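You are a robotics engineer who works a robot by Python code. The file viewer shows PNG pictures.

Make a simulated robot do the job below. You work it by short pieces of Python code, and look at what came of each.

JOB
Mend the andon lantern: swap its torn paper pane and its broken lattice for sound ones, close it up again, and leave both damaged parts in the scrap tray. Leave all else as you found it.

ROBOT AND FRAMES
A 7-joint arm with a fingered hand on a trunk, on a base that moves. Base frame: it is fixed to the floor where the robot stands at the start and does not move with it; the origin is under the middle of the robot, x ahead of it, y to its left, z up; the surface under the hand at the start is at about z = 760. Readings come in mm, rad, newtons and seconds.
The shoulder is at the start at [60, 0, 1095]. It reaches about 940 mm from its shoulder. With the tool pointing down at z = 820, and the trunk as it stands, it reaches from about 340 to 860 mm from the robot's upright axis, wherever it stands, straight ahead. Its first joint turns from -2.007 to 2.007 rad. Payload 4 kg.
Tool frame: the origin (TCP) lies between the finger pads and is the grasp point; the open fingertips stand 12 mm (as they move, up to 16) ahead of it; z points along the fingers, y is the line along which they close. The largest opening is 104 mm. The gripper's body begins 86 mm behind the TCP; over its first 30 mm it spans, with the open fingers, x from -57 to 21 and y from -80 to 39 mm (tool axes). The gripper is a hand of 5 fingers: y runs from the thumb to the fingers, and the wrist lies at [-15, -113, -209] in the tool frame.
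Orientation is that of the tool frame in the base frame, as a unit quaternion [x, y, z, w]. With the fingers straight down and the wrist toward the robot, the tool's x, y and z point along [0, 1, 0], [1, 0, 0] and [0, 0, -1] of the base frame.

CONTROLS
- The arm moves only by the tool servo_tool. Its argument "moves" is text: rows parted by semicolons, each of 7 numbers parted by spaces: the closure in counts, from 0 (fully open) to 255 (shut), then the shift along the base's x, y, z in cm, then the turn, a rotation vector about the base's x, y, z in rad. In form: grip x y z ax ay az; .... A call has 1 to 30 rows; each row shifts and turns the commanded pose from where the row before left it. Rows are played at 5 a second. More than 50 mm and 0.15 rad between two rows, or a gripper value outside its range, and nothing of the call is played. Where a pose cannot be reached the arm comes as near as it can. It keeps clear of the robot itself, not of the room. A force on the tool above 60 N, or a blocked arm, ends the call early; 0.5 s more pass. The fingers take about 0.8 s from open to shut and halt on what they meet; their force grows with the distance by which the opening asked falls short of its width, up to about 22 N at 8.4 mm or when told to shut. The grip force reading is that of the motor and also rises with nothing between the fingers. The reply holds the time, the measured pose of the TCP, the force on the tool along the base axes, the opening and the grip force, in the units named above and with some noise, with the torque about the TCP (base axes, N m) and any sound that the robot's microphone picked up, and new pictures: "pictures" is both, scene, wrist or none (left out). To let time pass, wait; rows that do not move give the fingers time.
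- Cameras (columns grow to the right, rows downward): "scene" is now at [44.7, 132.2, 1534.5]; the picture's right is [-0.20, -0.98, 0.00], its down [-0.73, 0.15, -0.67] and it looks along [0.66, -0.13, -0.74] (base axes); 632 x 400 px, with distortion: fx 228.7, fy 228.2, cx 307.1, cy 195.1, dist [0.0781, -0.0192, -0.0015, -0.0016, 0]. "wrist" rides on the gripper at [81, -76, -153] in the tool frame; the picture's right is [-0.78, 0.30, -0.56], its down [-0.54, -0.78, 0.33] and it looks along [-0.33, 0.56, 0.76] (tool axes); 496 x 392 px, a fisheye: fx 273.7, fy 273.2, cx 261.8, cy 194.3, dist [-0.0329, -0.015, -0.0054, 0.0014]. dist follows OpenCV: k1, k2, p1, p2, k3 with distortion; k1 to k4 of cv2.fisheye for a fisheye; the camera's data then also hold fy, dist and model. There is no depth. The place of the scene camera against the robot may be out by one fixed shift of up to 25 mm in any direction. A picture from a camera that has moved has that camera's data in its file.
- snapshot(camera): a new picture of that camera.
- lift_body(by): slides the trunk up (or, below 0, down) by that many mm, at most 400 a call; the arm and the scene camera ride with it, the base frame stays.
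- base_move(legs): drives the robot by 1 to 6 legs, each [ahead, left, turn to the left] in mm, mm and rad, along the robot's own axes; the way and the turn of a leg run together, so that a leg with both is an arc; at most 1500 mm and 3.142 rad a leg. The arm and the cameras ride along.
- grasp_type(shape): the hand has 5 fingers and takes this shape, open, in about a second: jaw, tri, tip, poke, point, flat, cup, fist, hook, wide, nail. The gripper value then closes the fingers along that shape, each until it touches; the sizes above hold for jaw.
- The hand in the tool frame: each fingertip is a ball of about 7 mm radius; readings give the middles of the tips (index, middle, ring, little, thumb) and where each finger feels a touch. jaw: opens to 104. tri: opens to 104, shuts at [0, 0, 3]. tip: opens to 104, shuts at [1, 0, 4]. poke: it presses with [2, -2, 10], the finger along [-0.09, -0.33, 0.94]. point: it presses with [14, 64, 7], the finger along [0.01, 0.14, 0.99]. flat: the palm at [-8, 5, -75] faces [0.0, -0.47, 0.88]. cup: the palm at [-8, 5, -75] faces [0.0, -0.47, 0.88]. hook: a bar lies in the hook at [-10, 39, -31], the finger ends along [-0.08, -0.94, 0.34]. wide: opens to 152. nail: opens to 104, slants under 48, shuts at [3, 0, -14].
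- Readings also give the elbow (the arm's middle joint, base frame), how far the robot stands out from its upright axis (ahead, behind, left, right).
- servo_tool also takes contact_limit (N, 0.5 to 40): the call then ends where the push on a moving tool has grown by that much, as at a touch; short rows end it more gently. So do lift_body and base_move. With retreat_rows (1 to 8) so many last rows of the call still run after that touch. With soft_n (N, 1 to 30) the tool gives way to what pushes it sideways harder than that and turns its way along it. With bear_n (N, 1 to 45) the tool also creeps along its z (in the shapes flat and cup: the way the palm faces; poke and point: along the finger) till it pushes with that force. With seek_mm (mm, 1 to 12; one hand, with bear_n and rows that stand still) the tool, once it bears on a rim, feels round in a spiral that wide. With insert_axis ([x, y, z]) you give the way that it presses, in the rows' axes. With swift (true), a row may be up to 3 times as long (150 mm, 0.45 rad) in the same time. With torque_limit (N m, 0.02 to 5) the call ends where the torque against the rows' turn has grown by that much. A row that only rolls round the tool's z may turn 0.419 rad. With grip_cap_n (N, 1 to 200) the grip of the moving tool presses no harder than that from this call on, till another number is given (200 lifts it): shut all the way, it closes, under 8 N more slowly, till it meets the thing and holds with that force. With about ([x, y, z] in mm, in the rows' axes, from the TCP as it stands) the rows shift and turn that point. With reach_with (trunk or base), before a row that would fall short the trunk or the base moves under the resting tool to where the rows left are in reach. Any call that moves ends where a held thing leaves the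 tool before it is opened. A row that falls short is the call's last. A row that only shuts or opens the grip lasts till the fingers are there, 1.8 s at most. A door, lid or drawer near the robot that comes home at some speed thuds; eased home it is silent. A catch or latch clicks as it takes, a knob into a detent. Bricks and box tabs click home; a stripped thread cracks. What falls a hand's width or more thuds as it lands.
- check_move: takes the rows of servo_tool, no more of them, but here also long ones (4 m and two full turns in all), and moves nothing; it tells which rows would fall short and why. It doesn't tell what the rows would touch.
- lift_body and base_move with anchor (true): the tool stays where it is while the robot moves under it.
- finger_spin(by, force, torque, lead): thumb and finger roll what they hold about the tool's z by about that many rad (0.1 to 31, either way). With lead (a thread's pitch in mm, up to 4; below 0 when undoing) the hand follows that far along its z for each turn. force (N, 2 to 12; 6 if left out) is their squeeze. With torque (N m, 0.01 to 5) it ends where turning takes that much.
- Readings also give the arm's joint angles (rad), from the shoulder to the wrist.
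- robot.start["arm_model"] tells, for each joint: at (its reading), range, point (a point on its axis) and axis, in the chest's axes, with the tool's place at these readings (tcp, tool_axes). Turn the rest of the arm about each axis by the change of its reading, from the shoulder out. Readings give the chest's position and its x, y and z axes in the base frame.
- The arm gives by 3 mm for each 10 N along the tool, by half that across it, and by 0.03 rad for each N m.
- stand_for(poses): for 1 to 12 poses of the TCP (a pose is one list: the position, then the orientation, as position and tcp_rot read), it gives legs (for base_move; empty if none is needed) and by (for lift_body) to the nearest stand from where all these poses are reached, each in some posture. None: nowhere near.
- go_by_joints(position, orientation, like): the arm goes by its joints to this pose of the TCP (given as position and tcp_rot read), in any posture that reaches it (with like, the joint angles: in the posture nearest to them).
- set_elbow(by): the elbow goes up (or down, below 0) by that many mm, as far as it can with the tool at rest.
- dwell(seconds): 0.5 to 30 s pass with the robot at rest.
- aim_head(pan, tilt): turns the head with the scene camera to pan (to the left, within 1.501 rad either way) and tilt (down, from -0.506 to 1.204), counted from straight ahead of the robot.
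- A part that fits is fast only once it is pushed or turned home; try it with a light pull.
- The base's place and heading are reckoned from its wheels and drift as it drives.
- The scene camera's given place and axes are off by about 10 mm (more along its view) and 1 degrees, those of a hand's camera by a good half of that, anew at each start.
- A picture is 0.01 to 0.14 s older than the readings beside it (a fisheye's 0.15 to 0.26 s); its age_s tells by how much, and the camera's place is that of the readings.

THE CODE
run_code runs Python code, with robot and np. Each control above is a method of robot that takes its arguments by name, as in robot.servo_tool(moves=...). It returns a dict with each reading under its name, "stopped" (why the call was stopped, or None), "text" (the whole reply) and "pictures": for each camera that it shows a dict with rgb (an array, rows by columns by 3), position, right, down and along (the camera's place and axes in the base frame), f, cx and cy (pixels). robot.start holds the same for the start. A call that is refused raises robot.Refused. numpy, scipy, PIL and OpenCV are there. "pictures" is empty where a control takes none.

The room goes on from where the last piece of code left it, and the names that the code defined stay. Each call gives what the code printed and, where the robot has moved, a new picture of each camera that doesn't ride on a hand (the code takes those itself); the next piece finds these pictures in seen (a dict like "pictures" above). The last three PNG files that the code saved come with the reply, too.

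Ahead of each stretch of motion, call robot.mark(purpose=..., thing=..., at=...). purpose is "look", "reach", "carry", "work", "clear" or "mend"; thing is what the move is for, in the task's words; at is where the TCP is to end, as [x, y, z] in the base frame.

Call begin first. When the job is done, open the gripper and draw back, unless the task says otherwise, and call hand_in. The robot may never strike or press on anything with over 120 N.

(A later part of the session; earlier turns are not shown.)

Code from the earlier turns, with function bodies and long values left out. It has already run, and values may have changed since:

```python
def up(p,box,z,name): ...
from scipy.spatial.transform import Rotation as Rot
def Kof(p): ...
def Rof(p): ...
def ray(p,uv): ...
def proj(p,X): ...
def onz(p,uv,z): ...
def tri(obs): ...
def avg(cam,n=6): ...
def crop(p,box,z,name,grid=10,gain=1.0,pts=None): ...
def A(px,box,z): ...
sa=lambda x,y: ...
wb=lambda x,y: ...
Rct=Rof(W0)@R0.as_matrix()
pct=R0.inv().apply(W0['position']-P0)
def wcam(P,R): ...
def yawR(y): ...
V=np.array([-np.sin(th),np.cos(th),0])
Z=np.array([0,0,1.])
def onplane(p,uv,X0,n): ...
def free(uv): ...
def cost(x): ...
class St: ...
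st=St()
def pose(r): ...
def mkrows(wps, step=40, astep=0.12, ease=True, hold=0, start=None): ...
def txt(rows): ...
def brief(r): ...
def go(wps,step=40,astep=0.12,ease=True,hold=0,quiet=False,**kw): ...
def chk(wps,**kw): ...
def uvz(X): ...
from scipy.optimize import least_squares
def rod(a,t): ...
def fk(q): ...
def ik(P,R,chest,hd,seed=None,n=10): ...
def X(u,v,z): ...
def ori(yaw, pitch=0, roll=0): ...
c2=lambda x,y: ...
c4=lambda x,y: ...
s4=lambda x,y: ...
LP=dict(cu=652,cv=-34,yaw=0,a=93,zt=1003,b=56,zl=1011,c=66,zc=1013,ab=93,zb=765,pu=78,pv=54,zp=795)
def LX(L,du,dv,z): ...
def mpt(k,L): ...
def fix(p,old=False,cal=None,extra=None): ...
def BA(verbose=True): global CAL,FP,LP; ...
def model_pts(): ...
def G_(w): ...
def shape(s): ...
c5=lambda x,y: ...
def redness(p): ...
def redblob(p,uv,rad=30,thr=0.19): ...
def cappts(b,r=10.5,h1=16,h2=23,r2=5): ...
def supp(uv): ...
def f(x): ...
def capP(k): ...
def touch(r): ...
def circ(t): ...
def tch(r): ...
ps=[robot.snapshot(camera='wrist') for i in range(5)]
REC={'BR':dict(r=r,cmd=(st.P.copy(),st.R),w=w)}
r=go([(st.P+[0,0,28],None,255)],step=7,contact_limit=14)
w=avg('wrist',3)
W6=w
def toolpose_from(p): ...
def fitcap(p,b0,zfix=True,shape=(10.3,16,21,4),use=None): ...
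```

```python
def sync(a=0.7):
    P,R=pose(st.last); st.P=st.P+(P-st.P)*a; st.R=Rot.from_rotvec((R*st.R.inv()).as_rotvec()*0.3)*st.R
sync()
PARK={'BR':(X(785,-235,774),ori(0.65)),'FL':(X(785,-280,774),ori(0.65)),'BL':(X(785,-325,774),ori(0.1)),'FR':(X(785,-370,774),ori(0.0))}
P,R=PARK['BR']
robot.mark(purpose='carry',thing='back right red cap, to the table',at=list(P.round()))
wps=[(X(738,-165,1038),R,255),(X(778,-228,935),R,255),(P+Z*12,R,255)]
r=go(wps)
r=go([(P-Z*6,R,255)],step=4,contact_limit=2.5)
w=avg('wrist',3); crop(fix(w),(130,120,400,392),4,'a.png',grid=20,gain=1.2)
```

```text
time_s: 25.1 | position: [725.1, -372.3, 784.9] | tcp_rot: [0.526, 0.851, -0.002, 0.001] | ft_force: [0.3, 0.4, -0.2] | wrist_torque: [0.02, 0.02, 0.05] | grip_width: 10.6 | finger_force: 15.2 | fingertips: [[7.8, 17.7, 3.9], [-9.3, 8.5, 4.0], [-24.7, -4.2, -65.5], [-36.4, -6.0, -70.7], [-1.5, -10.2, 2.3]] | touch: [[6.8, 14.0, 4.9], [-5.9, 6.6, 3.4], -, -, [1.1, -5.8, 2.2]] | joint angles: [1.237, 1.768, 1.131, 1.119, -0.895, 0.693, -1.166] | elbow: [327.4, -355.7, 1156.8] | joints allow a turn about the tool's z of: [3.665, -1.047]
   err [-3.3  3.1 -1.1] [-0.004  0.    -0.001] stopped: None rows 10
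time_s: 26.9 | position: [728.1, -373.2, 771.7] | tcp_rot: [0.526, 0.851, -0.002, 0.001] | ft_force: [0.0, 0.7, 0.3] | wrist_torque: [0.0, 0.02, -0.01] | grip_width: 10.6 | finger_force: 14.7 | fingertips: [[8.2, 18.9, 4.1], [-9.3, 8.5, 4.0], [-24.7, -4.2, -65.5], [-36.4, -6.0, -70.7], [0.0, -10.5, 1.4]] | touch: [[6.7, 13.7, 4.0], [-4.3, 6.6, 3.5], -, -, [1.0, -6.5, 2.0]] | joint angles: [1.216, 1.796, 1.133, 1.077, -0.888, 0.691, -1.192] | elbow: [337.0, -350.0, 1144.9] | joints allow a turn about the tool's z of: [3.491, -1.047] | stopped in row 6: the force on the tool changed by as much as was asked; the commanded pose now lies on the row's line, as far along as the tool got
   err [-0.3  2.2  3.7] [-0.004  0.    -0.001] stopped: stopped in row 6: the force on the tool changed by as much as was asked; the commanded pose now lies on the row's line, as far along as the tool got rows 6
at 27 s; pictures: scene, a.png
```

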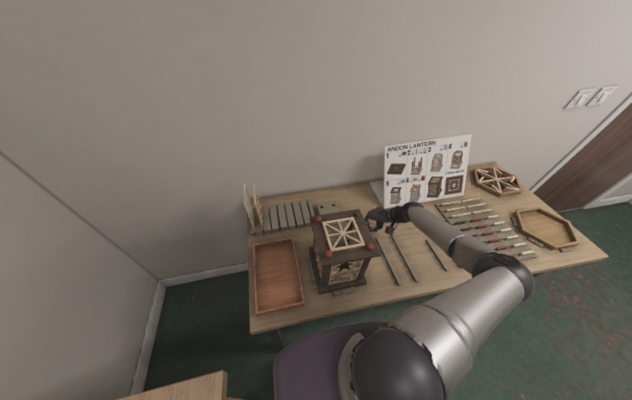

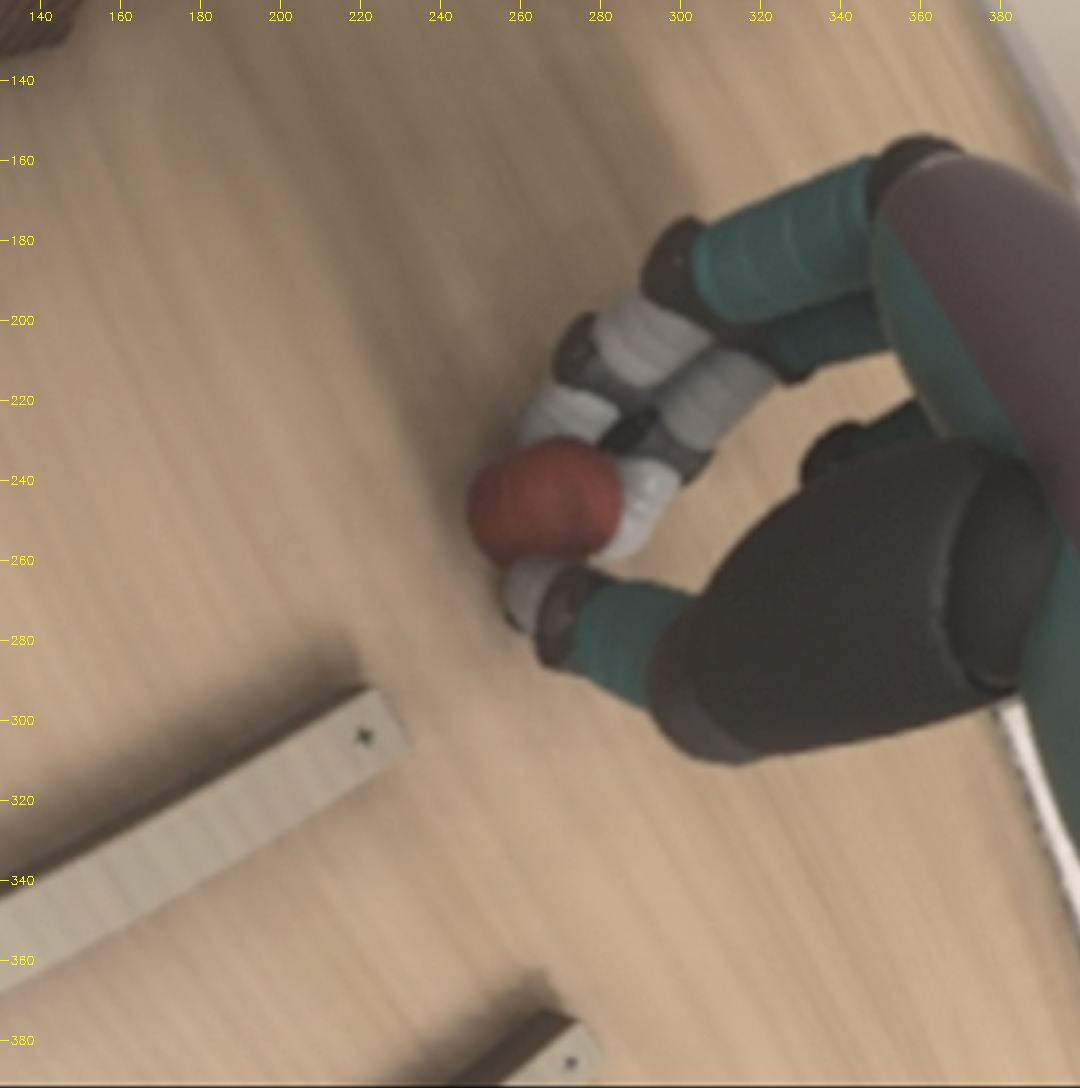

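```python
def tenon_from(rec):
    P,R=pose(rec['r']); c=circ(tch(rec['r']))[0]; return P+R.apply([c[0],c[1],11.5])
def parked(k,r):
    P,R=pose(r); c=circ(tch(r))[0]; REC[k]['park']=P+R.apply([c[0],c[1],0]); REC[k]['parkR']=R; print(k,'parked at',uvz(REC[k]['park']))
parked('BR',r)
P=st.P.copy()
robot.mark(purpose='clear',thing='back right red cap',at=list((P+Z*30).round()))
r=go([(None,None,G_(40))],quiet=True)
Rg=ori(0.9); cap=mpt('capFL',LP)+[0,1.5,0]; cap[2]=1014
wps=[(P+Z*45,None,None),(X(770,-228,940),None,None),(X(715,-170,1050),ori(0.75),None),(X(625,-20,1055),ori(0.87),None),(cap+Z*28,Rg,G_(42))]
chk(wps)
```

```text
BR parked at [[ 783.3 -226.4  771.7]]
   err [ 0.5 -0.2  0.4] [0. 0. 0.] stopped: None rows 1
15 every row is in reach
fingertips at the last pose, as now bent (base frame): [[595.0, -47.0, 1040.0], [602.0, -63.0, 1041.0], [589.0, -97.0, 1101.0], [595.0, -106.0, 1106.0], [561.0, -88.0, 1041.0]]
at 28 s; pictures: scene
```

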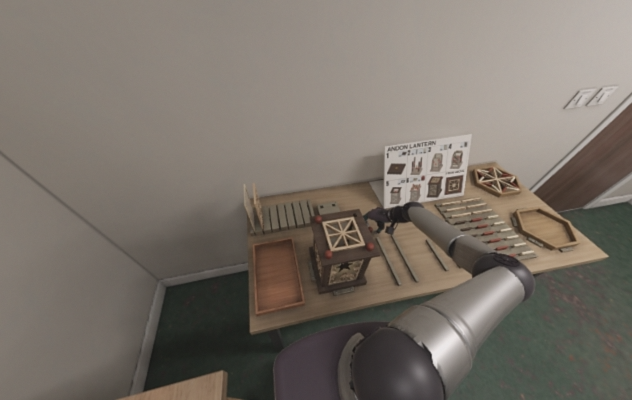

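```python
robot.mark(purpose='reach',thing='front left red cap',at=list(cap.round()))
r=go(wps)
def seecap(guess,n=3,name='a.png'):
    w=avg('wrist',n); p=fix(w); x,e=fitcap(p,np.array(guess,float)); 
    print('cap seen',uvz(x),'vs guess',(x-guess).round(1),'rms',np.std(e).round(2),'max',abs(e).max())
    crop(p,(130,120,400,392),3.5,name,grid=20,gain=1.3,pts=cappts(x,10.3,16,21,4)[::3]); return x,w
x,W7=seecap(np.r_[cap[:2],1000.5])
```

```text
time_s: 32.7 | position: [579.0, -73.2, 1047.3] | tcp_rot: [0.415, 0.91, 0.0, 0.0] | ft_force: [-0.8, 0.4, -0.4] | wrist_torque: [-0.01, -0.01, 0.06] | grip_width: 42.0 | finger_force: 0.1 | fingertips: [[8.3, 28.5, 3.9], [-9.7, 28.1, 3.3], [-25.3, -6.8, -55.0], [-36.1, -7.8, -61.9], [-0.6, -30.1, 3.3]] | joint angles: [1.553, 0.932, 1.417, 2.356, -0.794, 0.433, -0.555] | elbow: [229.4, -293.8, 1434.4] | joints allow a turn about the tool's z of: [0.698, -3.316]
   err [ 1.4 -1.4  5.3] [0. 0. 0.] stopped: None rows 15
cap seen [[ 580.1   35.  1000.5]] vs guess [-0.9 -0.5  0. ] rms 0.35 max 1.4
at 33 s; pictures: scene, a.png
```

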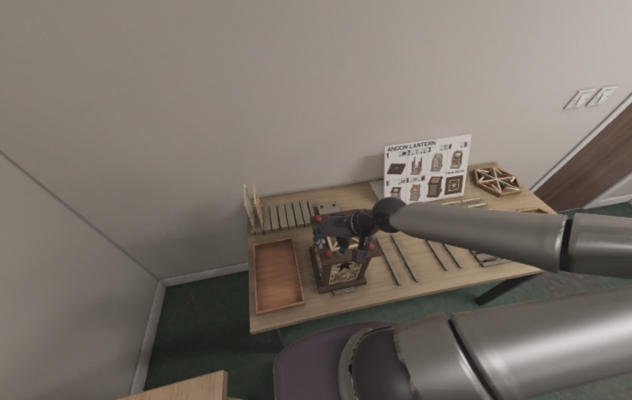

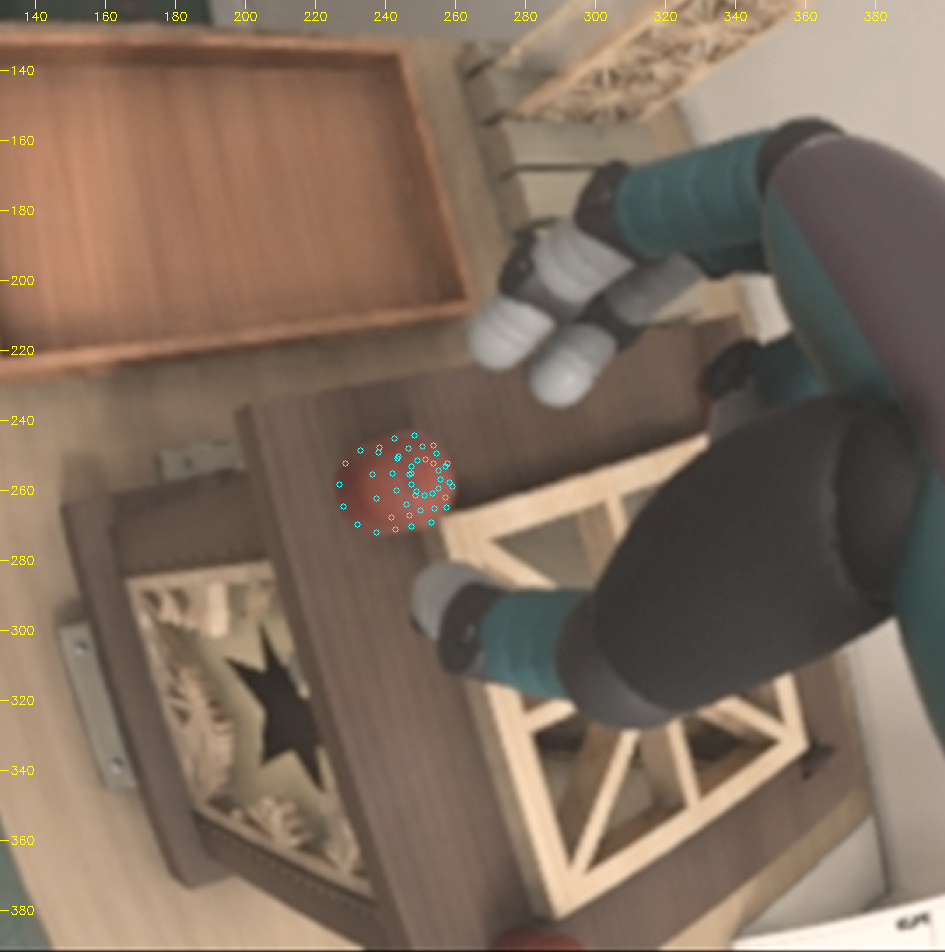

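```python
def sync(a=1.0):
    P,R=pose(st.last); st.P=st.P+(P-st.P)*a; st.R=Rot.from_rotvec((R*st.R.inv()).as_rotvec()*0.5)*st.R
def gripcap(x,Rg,zoff=13.5,off=(1.0,0.5)):
    sync(); Pg=np.r_[x[:2],x[2]+zoff]-Rg.apply([off[0],off[1],0])
    r=go([(Pg,Rg,G_(38))],step=18,contact_limit=5,quiet=True); sync()
    w=avg('wrist',2); P,R=toolpose_from(w); x2,e=fitcap(fix(w),x); d=R.inv().apply(x2-P); print('cap in tool',d.round(1),r['position'],r['ft_force'],r.get('touch'))
    dd=R.apply([d[0]-off[0],d[1]-off[1],0]); dd[2]=0
    if np.linalg.norm(dd)<1.2 or np.linalg.norm(dd)>7: dd*=0
    r=go([(st.P+dd,None,255)],hold=2,grip_cap_n=15); sync()
    print('felt',circ(tch(r)) if len(tch(r))==3 else tch(r)); return r
r=gripcap(x,Rg)
w=avg('wrist',3); REC['FL']=dict(r=r,w=w); crop(fix(w),(190,160,350,320),5,'a.png',grid=20,gain=1.4)
```

```text
err [-0.5 -0.4 -2.2] [ 0.001 -0.003  0.   ] stopped: None rows 3
cap in tool [ 3.1  0.3 10.2] [576.4, -73.8, 1011.8] [-0.2, 0.1, 2.5] [None, None, None, None, [4.1, -31.1, 12.5]]
time_s: 35.6 | position: [573.6, -71.3, 1011.7] | tcp_rot: [0.415, 0.91, 0.0, 0.001] | ft_force: [0.4, 0.3, 3.9] | mean force: [0.27, -0.26, 2.33] | wrist_torque: [-0.01, 0.01, -0.01] | grip_width: 17.7 | finger_force: 0.0 | fingertips: [[9.3, 15.1, 3.9], [-9.0, 17.4, 3.4], [-25.3, -6.8, -55.0], [-36.7, -8.2, -60.9], [-0.4, -17.6, 2.9]] | touch: [[6.8, 12.7, 7.1], -, -, -, [3.4, -21.0, 12.1]] | joint angles: [1.463, 0.932, 1.246, 2.375, -0.876, 0.304, -0.543] | elbow: [257.1, -296.0, 1431.2] | joints allow a turn about the tool's z of: [6.283, -3.491]
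   err [-1.3  1.  -0.1] [-0.001 -0.     0.   ] stopped: None rows 3
felt [[6.8, 12.7, 7.1], [3.4, -21.0, 12.1]]
at 36 s; pictures: scene, a.png
```

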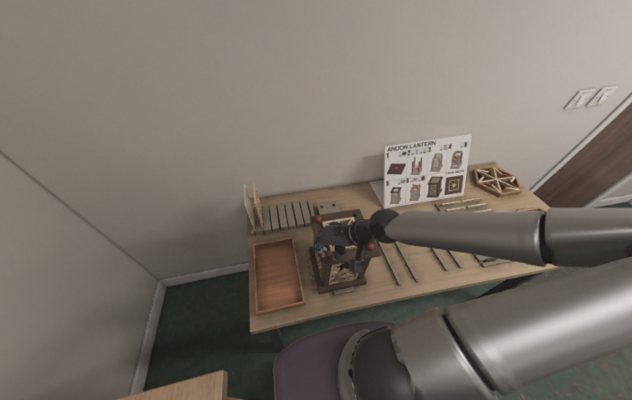

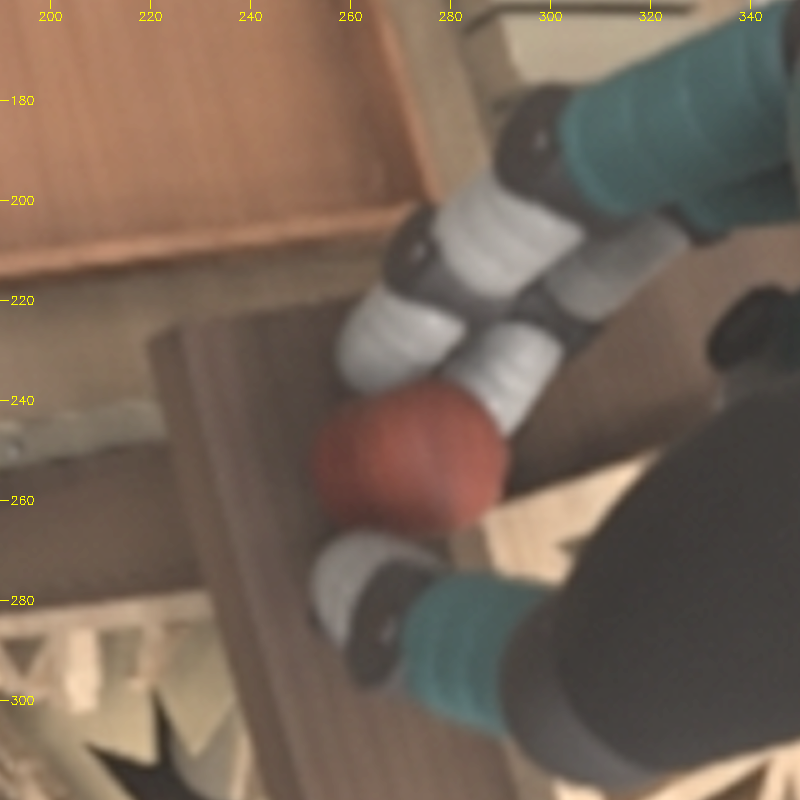

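```python
r=go([(st.P+[0,0,2.5],None,255)],hold=3)
def pullcap(k,r):
    w=avg('wrist',2); REC[k]=dict(r=r,w=w); print('felt',circ(tch(r)),'tenon',uvz(tenon_from(REC[k])))
    robot.mark(purpose='work',thing=NAME[k]+' red cap: pull off',at=list((st.P+[0,0,32]).round()))
    r=go([(st.P+[0,0,32],None,255)],step=9,contact_limit=14)
    w=avg('wrist',3); REC[k]['w2']=w; REC[k]['r2']=r; crop(fix(w),(190,160,350,320),5,'a.png',grid=20,gain=1.5); return r
NAME={'BR':'back right','FL':'front left','BL':'back left','FR':'front right'}
if len(tch(r))==3 and r['finger_force']>10: r=pullcap('FL',r)
```

```text
time_s: 37.1 | position: [572.9, -72.4, 1012.8] | tcp_rot: [0.415, 0.91, 0.001, 0.001] | ft_force: [-0.3, 0.1, -2.6] | mean force: [-0.32, -0.21, -2.49] | wrist_torque: [0.05, 0.02, 0.05] | grip_width: 13.9 | finger_force: 14.6 | fingertips: [[9.3, 15.1, 3.9], [-10.1, 16.0, 2.8], [-24.4, -6.2, -63.0], [-36.5, -8.5, -69.3], [-1.0, -12.0, 2.5]] | touch: [[5.3, 12.3, 4.3], [-6.9, 11.7, 3.3], -, -, [0.1, -6.6, 1.9]] | joint angles: [1.47, 0.934, 1.251, 2.377, -0.874, 0.309, -0.548] | elbow: [254.0, -293.3, 1434.3] | joints allow a turn about the tool's z of: [6.283, -3.491]
   err [-0.7 -1.1 -1.4] [ 0.001 -0.001  0.   ] stopped: None rows 4
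felt (array([-0.39183593,  3.70066385]), np.float64(10.312399254852162)) tenon [[ 579.1   36.9 1001.3]]
time_s: 38.9 | position: [573.7, -71.3, 1046.2] | tcp_rot: [0.415, 0.91, 0.0, 0.001] | ft_force: [0.2, -0.4, -0.2] | wrist_torque: [-0.01, -0.02, -0.02] | grip_width: 13.8 | finger_force: 15.1 | fingertips: [[10.0, 14.4, 3.8], [-9.0, 16.8, 4.4], [-25.3, -4.7, -65.7], [-36.7, -5.0, -70.4], [1.0, -11.1, 1.3]] | touch: [[6.6, 11.8, 2.4], [-6.0, 12.7, 4.4], -, -, [0.8, -5.5, 2.3]] | joint angles: [1.564, 0.942, 1.421, 2.374, -0.834, 0.431, -0.522] | elbow: [226.4, -292.7, 1430.9] | joints allow a turn about the tool's z of: [0.698, -3.316] | heard: pop
   err [0.1 0.  0. ] [-0.001 -0.     0.   ] stopped: None rows 5
at 39 s; pictures: scene, a.png
```

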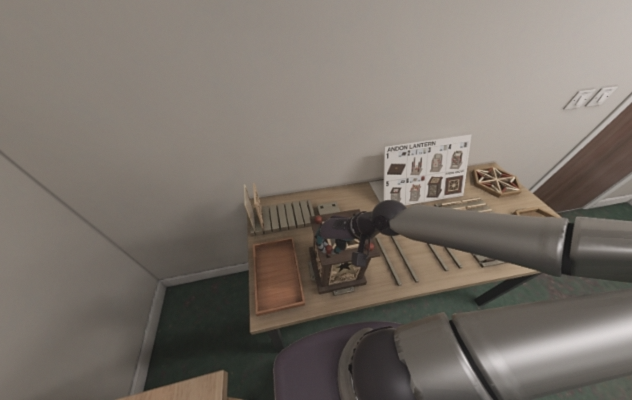

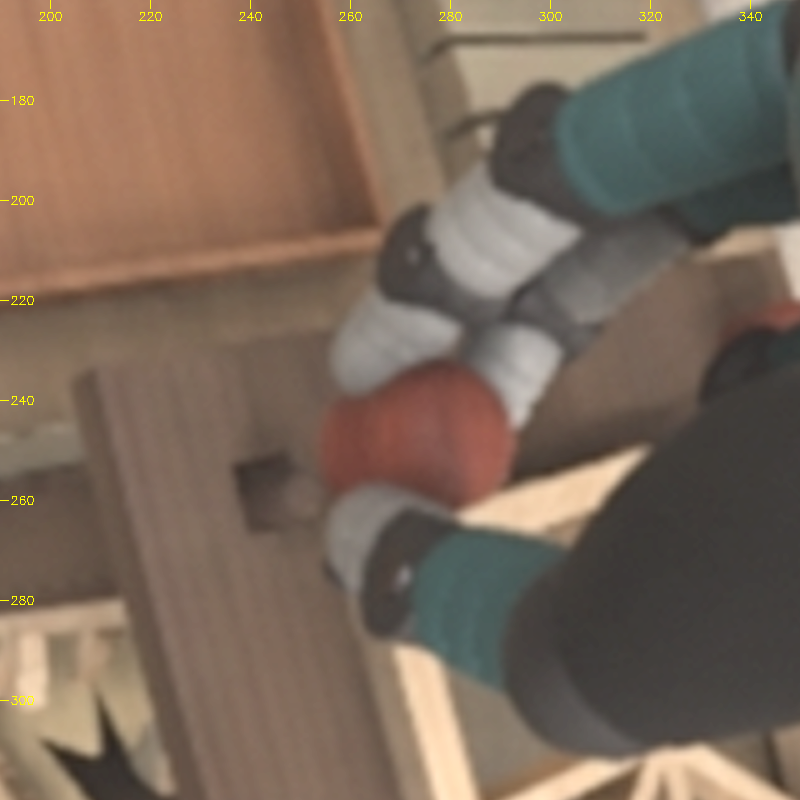

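```python
def parkcap(k,via):
    P,R=PARK[k]; robot.mark(purpose='carry',thing=NAME[k]+' red cap, to the table',at=list(P.round()))
    v=P@V
    r=go(via+[(X(778,v+12,930),R,255),(P+Z*14,R,255)],quiet=True)
    r=go([(P-Z*7,R,255)],step=4,contact_limit=2.5); parked(k,r)
    robot.mark(purpose='clear',thing=NAME[k]+' red cap',at=list((P+Z*40).round()))
    r=go([(None,None,G_(38))],quiet=True); return r
r=parkcap('FL',[(X(640,-60,1050),ori(0.8),255),(X(730,-200,1035),ori(0.7),255)])
P=st.P.copy(); Rg=ori(-0.6); cap=mpt('capBL',LP)+[0,2.5,0]; cap[2]=1014
wps=[(P+Z*45,None,None),(X(772,-265,940),ori(0.45),None),(X(740,-170,1050),ori(0.0),None),(X(720,-30,1055),ori(-0.45),None),(cap+Z*28,Rg,G_(42))]
chk(wps)
```

```text
err [ 2.4 -0.9  0.8] [ 0.003 -0.002  0.003] stopped: None rows 15
time_s: 45.0 | position: [719.9, -420.9, 771.9] | tcp_rot: [0.524, 0.852, 0.002, 0.0] | ft_force: [0.9, -0.2, 0.6] | wrist_torque: [0.0, 0.03, 0.02] | grip_width: 12.9 | finger_force: 15.2 | fingertips: [[10.0, 12.5, 3.0], [-8.2, 15.6, 3.6], [-25.3, -4.7, -65.7], [-36.7, -5.0, -70.4], [0.7, -12.1, 2.9]] | touch: [[6.6, 11.3, 2.7], [-6.3, 13.2, 4.5], -, -, [1.1, -6.7, 2.2]] | joint angles: [1.196, 1.813, 1.173, 0.902, -0.806, 0.815, -1.332] | elbow: [343.5, -346.8, 1137.7] | joints allow a turn about the tool's z of: [3.316, -0.524] | stopped in row 7: the force on the tool changed by as much as was asked; the commanded pose now lies on the row's line, as far along as the tool got
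   err [-0.2 -1.3  4.9] [ 0.003 -0.002  0.003] stopped: stopped in row 7: the force on the tool changed by as much as was asked; the commanded pose now lies on the row's line, as far along as the tool got rows 7
FL parked at [[ 788.7 -279.8  771.9]]
   err [-0.2  0.   0. ] [0. 0. 0.] stopped: None rows 1
15 every row is in reach
fingertips at the last pose, as now bent (base frame): [[733.0, -105.0, 1038.0], [721.0, -117.0, 1038.0], [686.0, -106.0, 1098.0], [676.0, -114.0, 1104.0], [688.0, -74.0, 1039.0]]
at 47 s; pictures: scene
```

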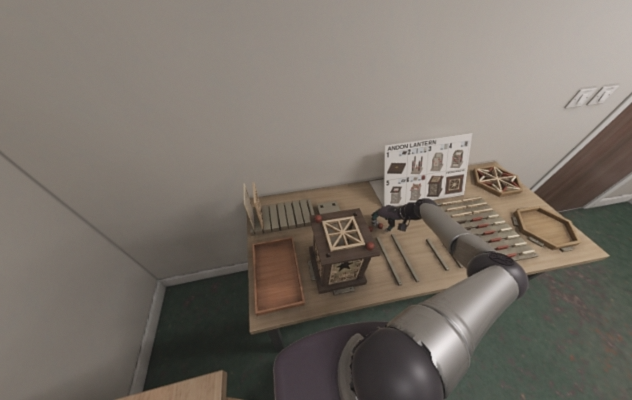

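```python
robot.mark(purpose='reach',thing='back left red cap',at=list(cap.round()))
r=go(wps)
x,W8=seecap(np.r_[cap[:2],1000.5],name='b.png')
def gripcap(x,Rg,zoff=15,off=(1.0,1.0),sy=0.4):
    sync(sy); Pg=np.r_[x[:2],x[2]+zoff]-Rg.apply([off[0],off[1],0])
    r=go([(Pg,Rg,G_(38))],step=18,contact_limit=5,quiet=True)
    w=avg('wrist',2); P,R=toolpose_from(w); x2,e=fitcap(fix(w),x); d=R.inv().apply(x2-P); print('cap in tool',d.round(1),r['position'],r['ft_force'],r.get('touch'))
    dd=R.apply([d[0]-off[0],d[1]-off[1],0]); dd[2]=0
    if np.linalg.norm(dd)<1.5 or np.linalg.norm(dd)>7: dd*=0
    dd*=0.7
    if P[2]<x[2]+13.3 or tch(r): dd[2]=max(x[2]+14.3-P[2],1.5)
    r=go([(st.P+dd,None,255)],hold=4,grip_cap_n=15)
    print('felt',circ(tch(r)) if len(tch(r))==3 else tch(r)); return r
def tch(r): return [t for t in (r.get('touch') or []) if t is not None]
r=gripcap(x,Rg)
if len(tch(r))==3 and r['finger_force']>10: r=pullcap('BL',r)
```

```text
time_s: 51.2 | position: [708.9, -92.0, 1040.7] | tcp_rot: [0.924, 0.382, -0.001, -0.001] | ft_force: [-0.1, 0.2, -0.5] | wrist_torque: [0.02, -0.03, -0.01] | grip_width: 41.3 | finger_force: 0.0 | fingertips: [[9.0, 27.8, 4.0], [-8.0, 28.3, 3.4], [-24.5, -7.1, -55.4], [-36.8, -8.1, -61.7], [0.7, -28.7, 3.2]] | joint angles: [-0.876, 0.614, -0.845, 2.131, -0.145, 0.112, 0.981] | elbow: [434.5, 112.7, 1516.5] | joints allow a turn about the tool's z of: [3.142, -0.873]
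   err [ 1.6  2.1 -1.3] [ 0.001  0.003 -0.002] stopped: None rows 15
cap seen [[ 710.5   36.2 1000.5]] vs guess [-2.2 -1.   0. ] rms 0.5 max 1.4
   err [ 0.3 -0.1  1.1] [ 0.001  0.003 -0.002] stopped: None rows 2
cap in tool [ 2.6 -0.7 14.4] [704.0, -95.2, 1016.6] [0.8, 1.0, -0.7] None
time_s: 54.4 | position: [703.8, -94.2, 1014.5] | tcp_rot: [0.924, 0.382, -0.002, -0.001] | ft_force: [-0.3, 0.5, -0.2] | mean force: [-0.04, -0.48, 0.13] | wrist_torque: [-0.02, -0.02, 0.01] | grip_width: 14.4 | finger_force: 14.9 | fingertips: [[9.8, 14.7, 4.0], [-8.7, 12.3, 5.2], [-24.5, -6.6, -58.0], [-35.6, -7.5, -63.7], [0.2, -14.2, 3.5]] | touch: [[8.5, 10.7, 2.9], [-6.6, 8.4, 3.2], -, -, [1.0, -9.5, 1.9]] | joint angles: [-0.84, 0.684, -0.803, 2.145, -0.122, 0.033, 0.993] | elbow: [454.5, 116.1, 1499.8] | joints allow a turn about the tool's z of: [3.142, -6.283]
   err [ 0.2 -0.7 -1. ] [ 0.     0.004 -0.002] stopped: None rows 5
felt (array([2.16717691, 1.55896897]), np.float64(11.120391026641597))
felt (array([2.16717691, 1.55896897]), np.float64(11.120391026641597)) tenon [[ 711.6   37.8 1003. ]]
time_s: 56.1 | position: [704.4, -93.2, 1049.6] | tcp_rot: [0.924, 0.382, -0.001, -0.001] | ft_force: [0.2, -0.5, 0.1] | wrist_torque: [-0.01, -0.01, -0.01] | grip_width: 13.2 | finger_force: 12.2 | fingertips: [[8.3, 14.5, 3.9], [-7.7, 11.1, 4.0], [-25.3, -4.9, -65.0], [-37.1, -6.4, -70.1], [-0.2, -15.1, 3.3]] | touch: [[6.9, 9.8, 2.7], [-6.5, 7.9, 3.1], -, -, [1.3, -10.3, 2.3]] | joint angles: [-0.894, 0.585, -0.867, 2.142, -0.147, 0.126, 0.963] | elbow: [427.8, 110.0, 1519.6] | joints allow a turn about the tool's z of: [3.142, -0.698] | heard: pop
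   err [0.8 0.3 2.1] [ 0.001  0.003 -0.002] stopped: None rows 5
at 56 s; pictures: scene, b.png, a.png
```

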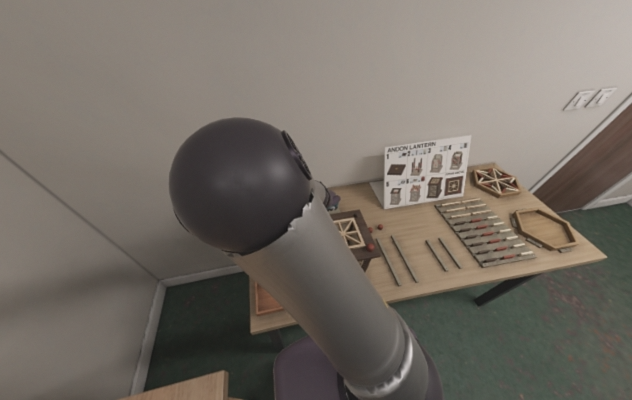

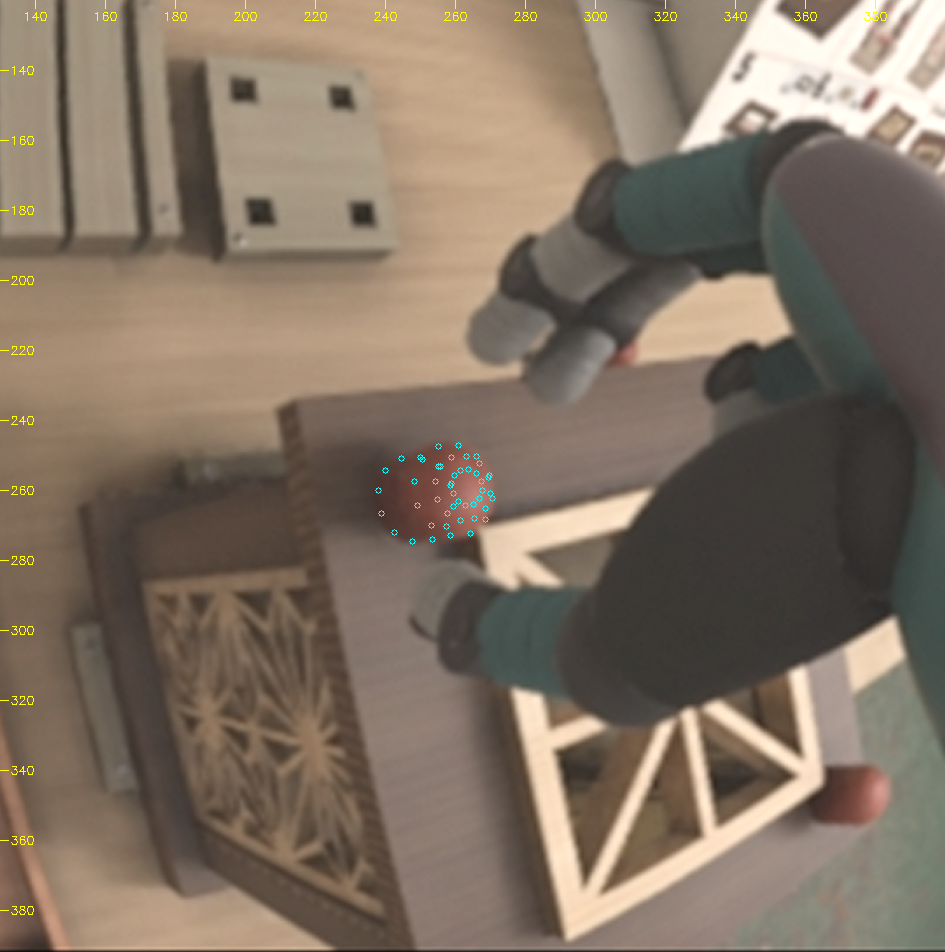

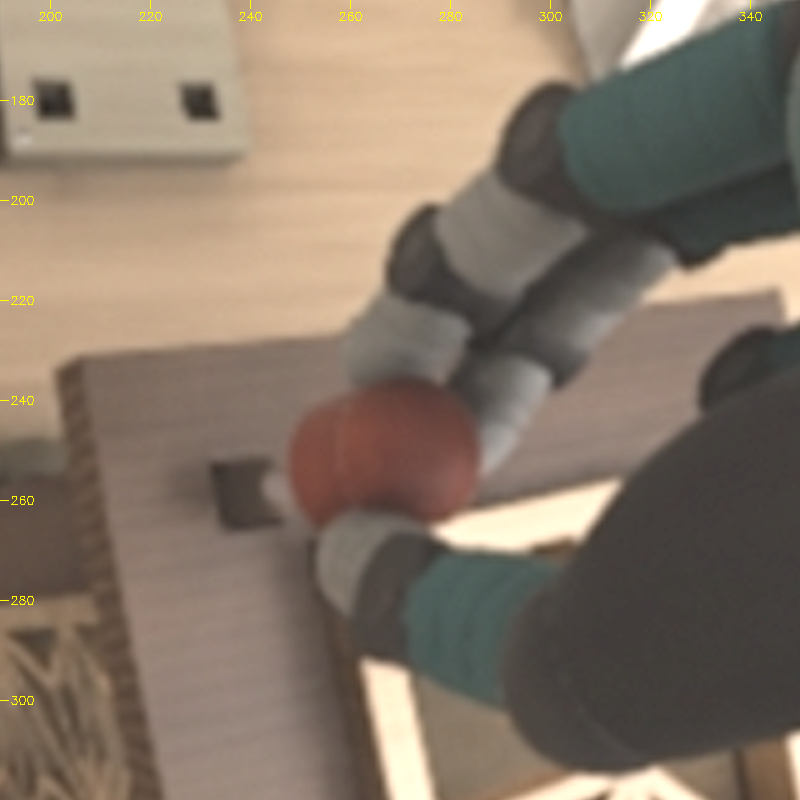

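```python
PARK['BL']=(X(785,-325,776),ori(-0.2)); PARK['FR']=(X(783,-370,776),ori(-0.3))
r=parkcap('BL',[(X(720,-70,1052),ori(-0.5),255),(X(750,-230,1030),ori(-0.3),255)])
P=st.P.copy(); Rg=ori(-0.85); cap=mpt('capFR',LP)+[-1,1.5,0]; cap[2]=1014
wps=[(P+Z*45,None,None),(X(760,-305,940),ori(-0.3),None),(X(670,-205,1048),ori(-0.55),None),(cap+Z*30,Rg,G_(42))]
chk(wps)
```

```text
err [ 0.6 -1.6 -1.6] [ 0.008 -0.002 -0.004] stopped: None rows 15
time_s: 62.4 | position: [713.2, -463.3, 773.5] | tcp_rot: [0.83, 0.558, 0.001, -0.002] | ft_force: [-0.7, -0.6, 1.1] | wrist_torque: [-0.02, -0.05, 0.01] | grip_width: 14.5 | finger_force: 14.9 | fingertips: [[8.4, 13.8, 3.1], [-9.1, 10.5, 4.2], [-25.3, -4.9, -65.0], [-37.1, -6.4, -70.1], [-0.5, -14.1, 2.2]] | touch: [[7.2, 10.7, 1.8], [-6.3, 6.9, 3.3], -, -, [0.1, -8.3, 1.4]] | joint angles: [1.063, 1.517, 0.569, 1.171, -0.84, 0.072, -0.122] | elbow: [386.8, -343.4, 1247.1] | joints allow a turn about the tool's z of: [2.269, -1.047] | stopped in row 7: the force on the tool changed by as much as was asked; the commanded pose now lies on the row's line, as far along as the tool got
   err [1.4 0.6 4.5] [ 0.004  0.001 -0.002] stopped: stopped in row 7: the force on the tool changed by as much as was asked; the commanded pose now lies on the row's line, as far along as the tool got rows 7
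BL parked at [[ 788.4 -322.1  773.5]]
   err [-0.1  0.2 -0.1] [ 0.003 -0.001 -0.   ] stopped: None rows 1
14 every row is in reach
fingertips at the last pose, as now bent (base frame): [[572.0, -220.0, 1041.0], [558.0, -229.0, 1040.0], [528.0, -210.0, 1100.0], [516.0, -214.0, 1107.0], [537.0, -179.0, 1041.0]]
at 64 s; pictures: scene
```

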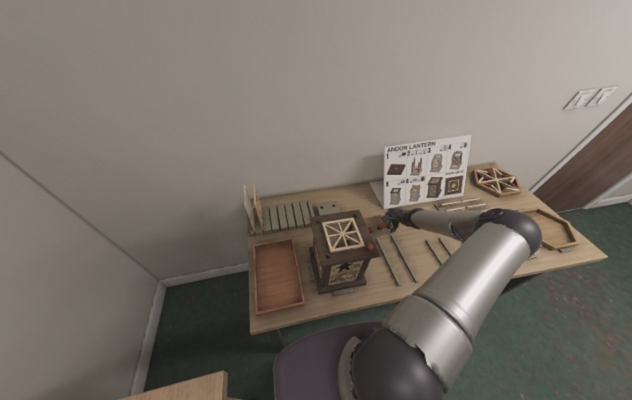

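```python
robot.mark(purpose='reach',thing='front right red cap',at=list(cap.round()))
r=go(wps)
x,W9=seecap(np.r_[cap[:2],1000.5],name='b.png')
r=gripcap(x,Rg,zoff=14.5)
if len(tch(r))==3 and r['finger_force']>10: r=pullcap('FR',r)
```

```text
time_s: 67.5 | position: [554.2, -203.7, 1044.8] | tcp_rot: [0.964, 0.265, -0.001, 0.001] | ft_force: [0.6, -0.1, -0.4] | wrist_torque: [0.01, -0.03, 0.0] | grip_width: 42.2 | finger_force: 0.1 | fingertips: [[9.3, 27.8, 3.7], [-9.6, 27.9, 3.2], [-25.0, -6.7, -54.7], [-36.1, -8.1, -62.0], [0.3, -28.5, 3.0]] | joint angles: [-0.648, 0.379, -0.977, 2.48, 0.555, -0.112, 0.07] | elbow: [393.4, 42.8, 1555.3] | joints allow a turn about the tool's z of: [3.665, -0.175]
   err [ 0.9 -2.2  0.8] [-0.002  0.001  0.001] stopped: None rows 14
cap seen [[ 581.8  -95.6 1000.5]] vs guess [1.  0.5 0. ] rms 0.45 max 2.0
   err [-0.8  1.9  1.4] [-0.002  0.001  0.001] stopped: None rows 3
cap in tool [-0.1  1.9 14.8] [552.1, -198.7, 1016.4] [0.6, 0.0, -0.4] None
time_s: 72.3 | position: [551.4, -200.6, 1015.6] | tcp_rot: [0.964, 0.266, -0.001, 0.001] | ft_force: [-0.3, -0.2, 0.2] | mean force: [0.32, -0.26, 0.12] | wrist_torque: [0.01, 0.02, 0.06] | grip_width: 14.9 | finger_force: 13.8 | fingertips: [[8.9, 14.4, 2.7], [-9.7, 13.1, 3.9], [-24.7, -4.8, -66.1], [-37.6, -7.0, -69.9], [0.6, -14.6, 3.0]] | touch: [[6.5, 9.9, 2.9], [-8.7, 9.2, 4.1], -, -, [0.4, -10.1, 2.8]] | joint angles: [-0.401, 0.438, -0.7, 2.492, 0.469, -0.244, 0.183] | elbow: [420.0, 18.6, 1547.9] | joints allow a turn about the tool's z of: [3.665, -6.283]
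   err [-1.5  0.   0.6] [-0.002  0.001  0.003] stopped: None rows 5
felt (array([-0.71408101,  1.17004471]), np.float64(11.324976122891032))
felt (array([-0.71408101,  1.17004471]), np.float64(11.324976122891032)) tenon [[ 579.1  -97.1 1004.1]]
time_s: 74.1 | position: [550.8, -201.2, 1047.8] | tcp_rot: [0.964, 0.265, -0.001, 0.001] | ft_force: [0.0, 0.3, -0.5] | wrist_torque: [-0.01, 0.01, -0.02] | grip_width: 14.4 | finger_force: 14.9 | fingertips: [[8.9, 14.4, 2.7], [-10.2, 14.2, 4.4], [-24.7, -4.8, -66.1], [-37.6, -7.0, -69.9], [0.6, -14.4, 3.3]] | touch: [[7.0, 9.2, 3.3], [-7.9, 9.7, 3.5], -, -, [-1.2, -9.3, 3.2]] | joint angles: [-0.7, 0.368, -1.03, 2.487, 0.574, -0.099, 0.047] | elbow: [389.8, 47.5, 1555.2] | joints allow a turn about the tool's z of: [3.665, -0.175] | heard: pop
   err [-2.1 -0.6  0.8] [-0.002  0.001  0.001] stopped: None rows 5
at 74 s; pictures: scene, b.png, a.png
```

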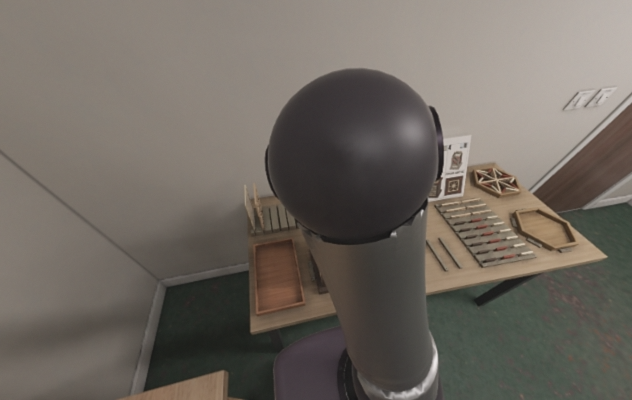

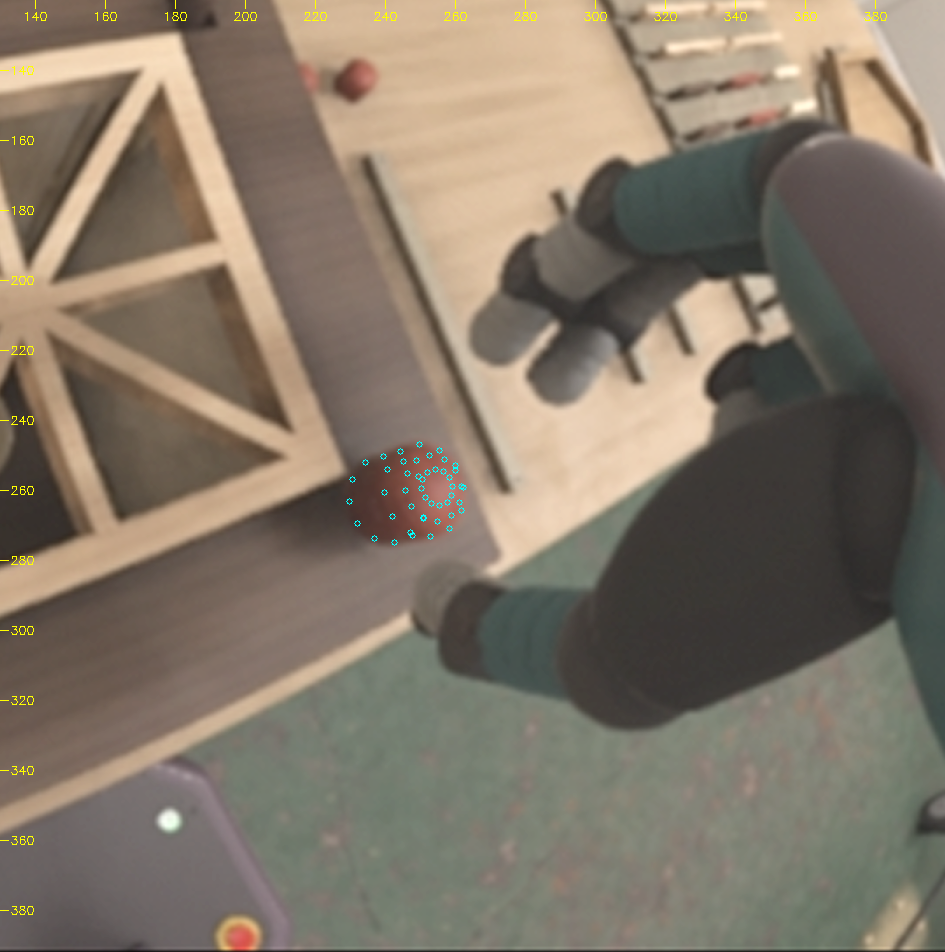

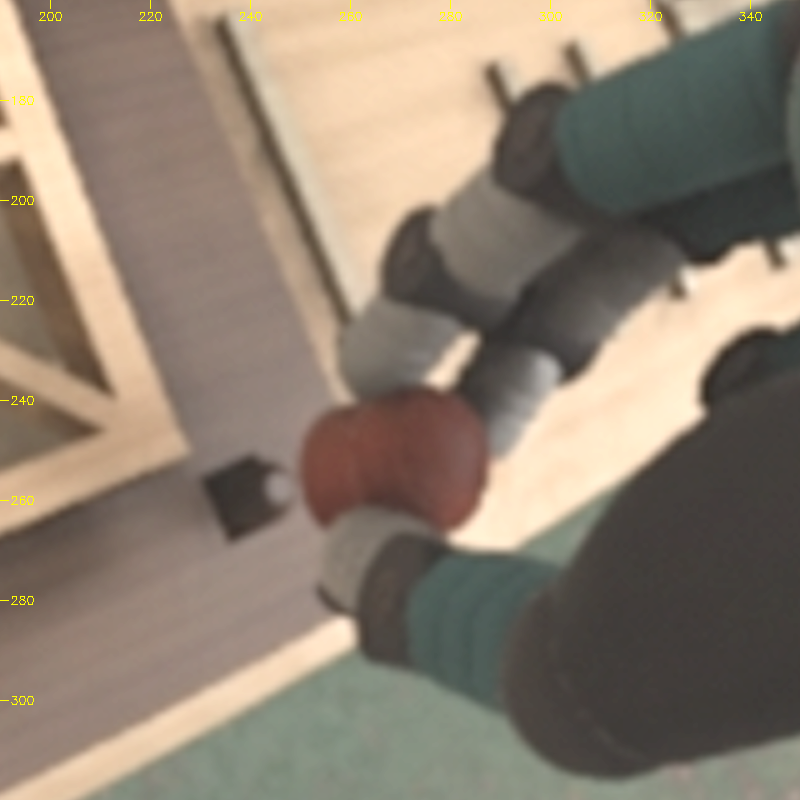

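```python
PARK['FR']=(X(783,-370,777),ori(-0.3))
r=parkcap('FR',[(X(640,-200,1045),ori(-0.6),255),(X(735,-310,1000),ori(-0.35),255)])
P=st.P.copy()
LP.update(cu=645.6,cv=-30.0,yaw=0.005,zt=1000.5,zl=1009.3,c=66.4)
CEN=LX(LP,0,0,0); Rg=ori(np.pi/8+LP['yaw'])
robot.mark(purpose='reach',thing='top lattice of the lantern',at=list((CEN+Z*1007).round()))
wps=[(P+Z*45,None,None),(X(755,-335,940),ori(-0.2),None),(X(690,-200,1050),ori(0.1),None),(CEN+Z*1052,Rg,G_(58))]
r=go(wps)
r=robot.grasp_type(shape='tip'); st.last=r; st.g=0; brief(r)
W10=avg('wrist',4); crop(fix(W10),(60,60,400,392),3.4,'a.png',grid=20,pts=model_pts()+[mpt('latC',LP)],gain=1.3)
```

```text
err [-2.9  1.6 -0.1] [0.003 0.002 0.004] stopped: None rows 14
time_s: 80.2 | position: [699.9, -506.4, 774.1] | tcp_rot: [0.856, 0.517, 0.0, -0.002] | ft_force: [-0.2, 0.0, 0.6] | wrist_torque: [-0.01, -0.02, -0.01] | grip_width: 14.5 | finger_force: 14.5 | fingertips: [[8.8, 12.9, 2.6], [-9.5, 13.5, 3.9], [-24.7, -4.8, -66.1], [-37.6, -7.0, -69.9], [0.6, -14.4, 3.3]] | touch: [[6.3, 9.2, 2.7], [-7.7, 9.6, 3.7], -, -, [-1.1, -9.8, 2.7]] | joint angles: [1.084, 1.541, 0.571, 1.073, -0.742, 0.117, -0.18] | elbow: [381.8, -345.9, 1239.0] | joints allow a turn about the tool's z of: [1.92, -0.873] | stopped in row 7: the force on the tool changed by as much as was asked; the commanded pose now lies on the row's line, as far along as the tool got
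   err [-1.7  1.3  4.1] [0.003 0.002 0.001] stopped: stopped in row 7: the force on the tool changed by as much as was asked; the commanded pose now lies on the row's line, as far along as the tool got rows 7
FR parked at [[ 781.9 -370.2  774.1]]
   err [-0.3 -0.5  1.5] [ 0.    -0.     0.003] stopped: None rows 1
time_s: 86.0 | position: [629.7, -150.1, 1053.2] | tcp_rot: [0.627, 0.779, 0.0, 0.003] | ft_force: [-0.3, -0.4, -0.3] | wrist_torque: [0.02, -0.01, -0.03] | grip_width: 56.3 | finger_force: 0.0 | fingertips: [[9.4, 36.8, 3.7], [-8.5, 37.1, 3.7], [-24.5, -6.7, -54.7], [-37.0, -9.0, -62.3], [-0.5, -36.4, 3.0]] | joint angles: [1.405, 0.642, 1.138, 2.26, -0.63, 0.147, -0.293] | elbow: [272.5, -222.8, 1508.3] | joints allow a turn about the tool's z of: [0.349, -3.491]
   err [ 0.6 -1.9  1.2] [-0.004 -0.005  0.003] stopped: None rows 15
time_s: 86.9 | position: [629.4, -149.9, 1052.9] | tcp_rot: [0.627, 0.779, -0.001, 0.003] | ft_force: [0.7, 0.3, 0.4] | wrist_torque: [0.01, 0.0, -0.01] | grip_width: 99.1 | finger_force: 0.1 | fingertips: [[0.7, 57.9, 2.1], [-9.2, -3.6, -43.7], [-24.5, -6.7, -54.7], [-37.0, -9.0, -62.3], [0.0, -59.0, 1.1]] | joint angles: [1.403, 0.642, 1.136, 2.26, -0.63, 0.145, -0.293] | elbow: [272.5, -222.8, 1508.3]
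at 87 s; pictures: scene, a.png
```

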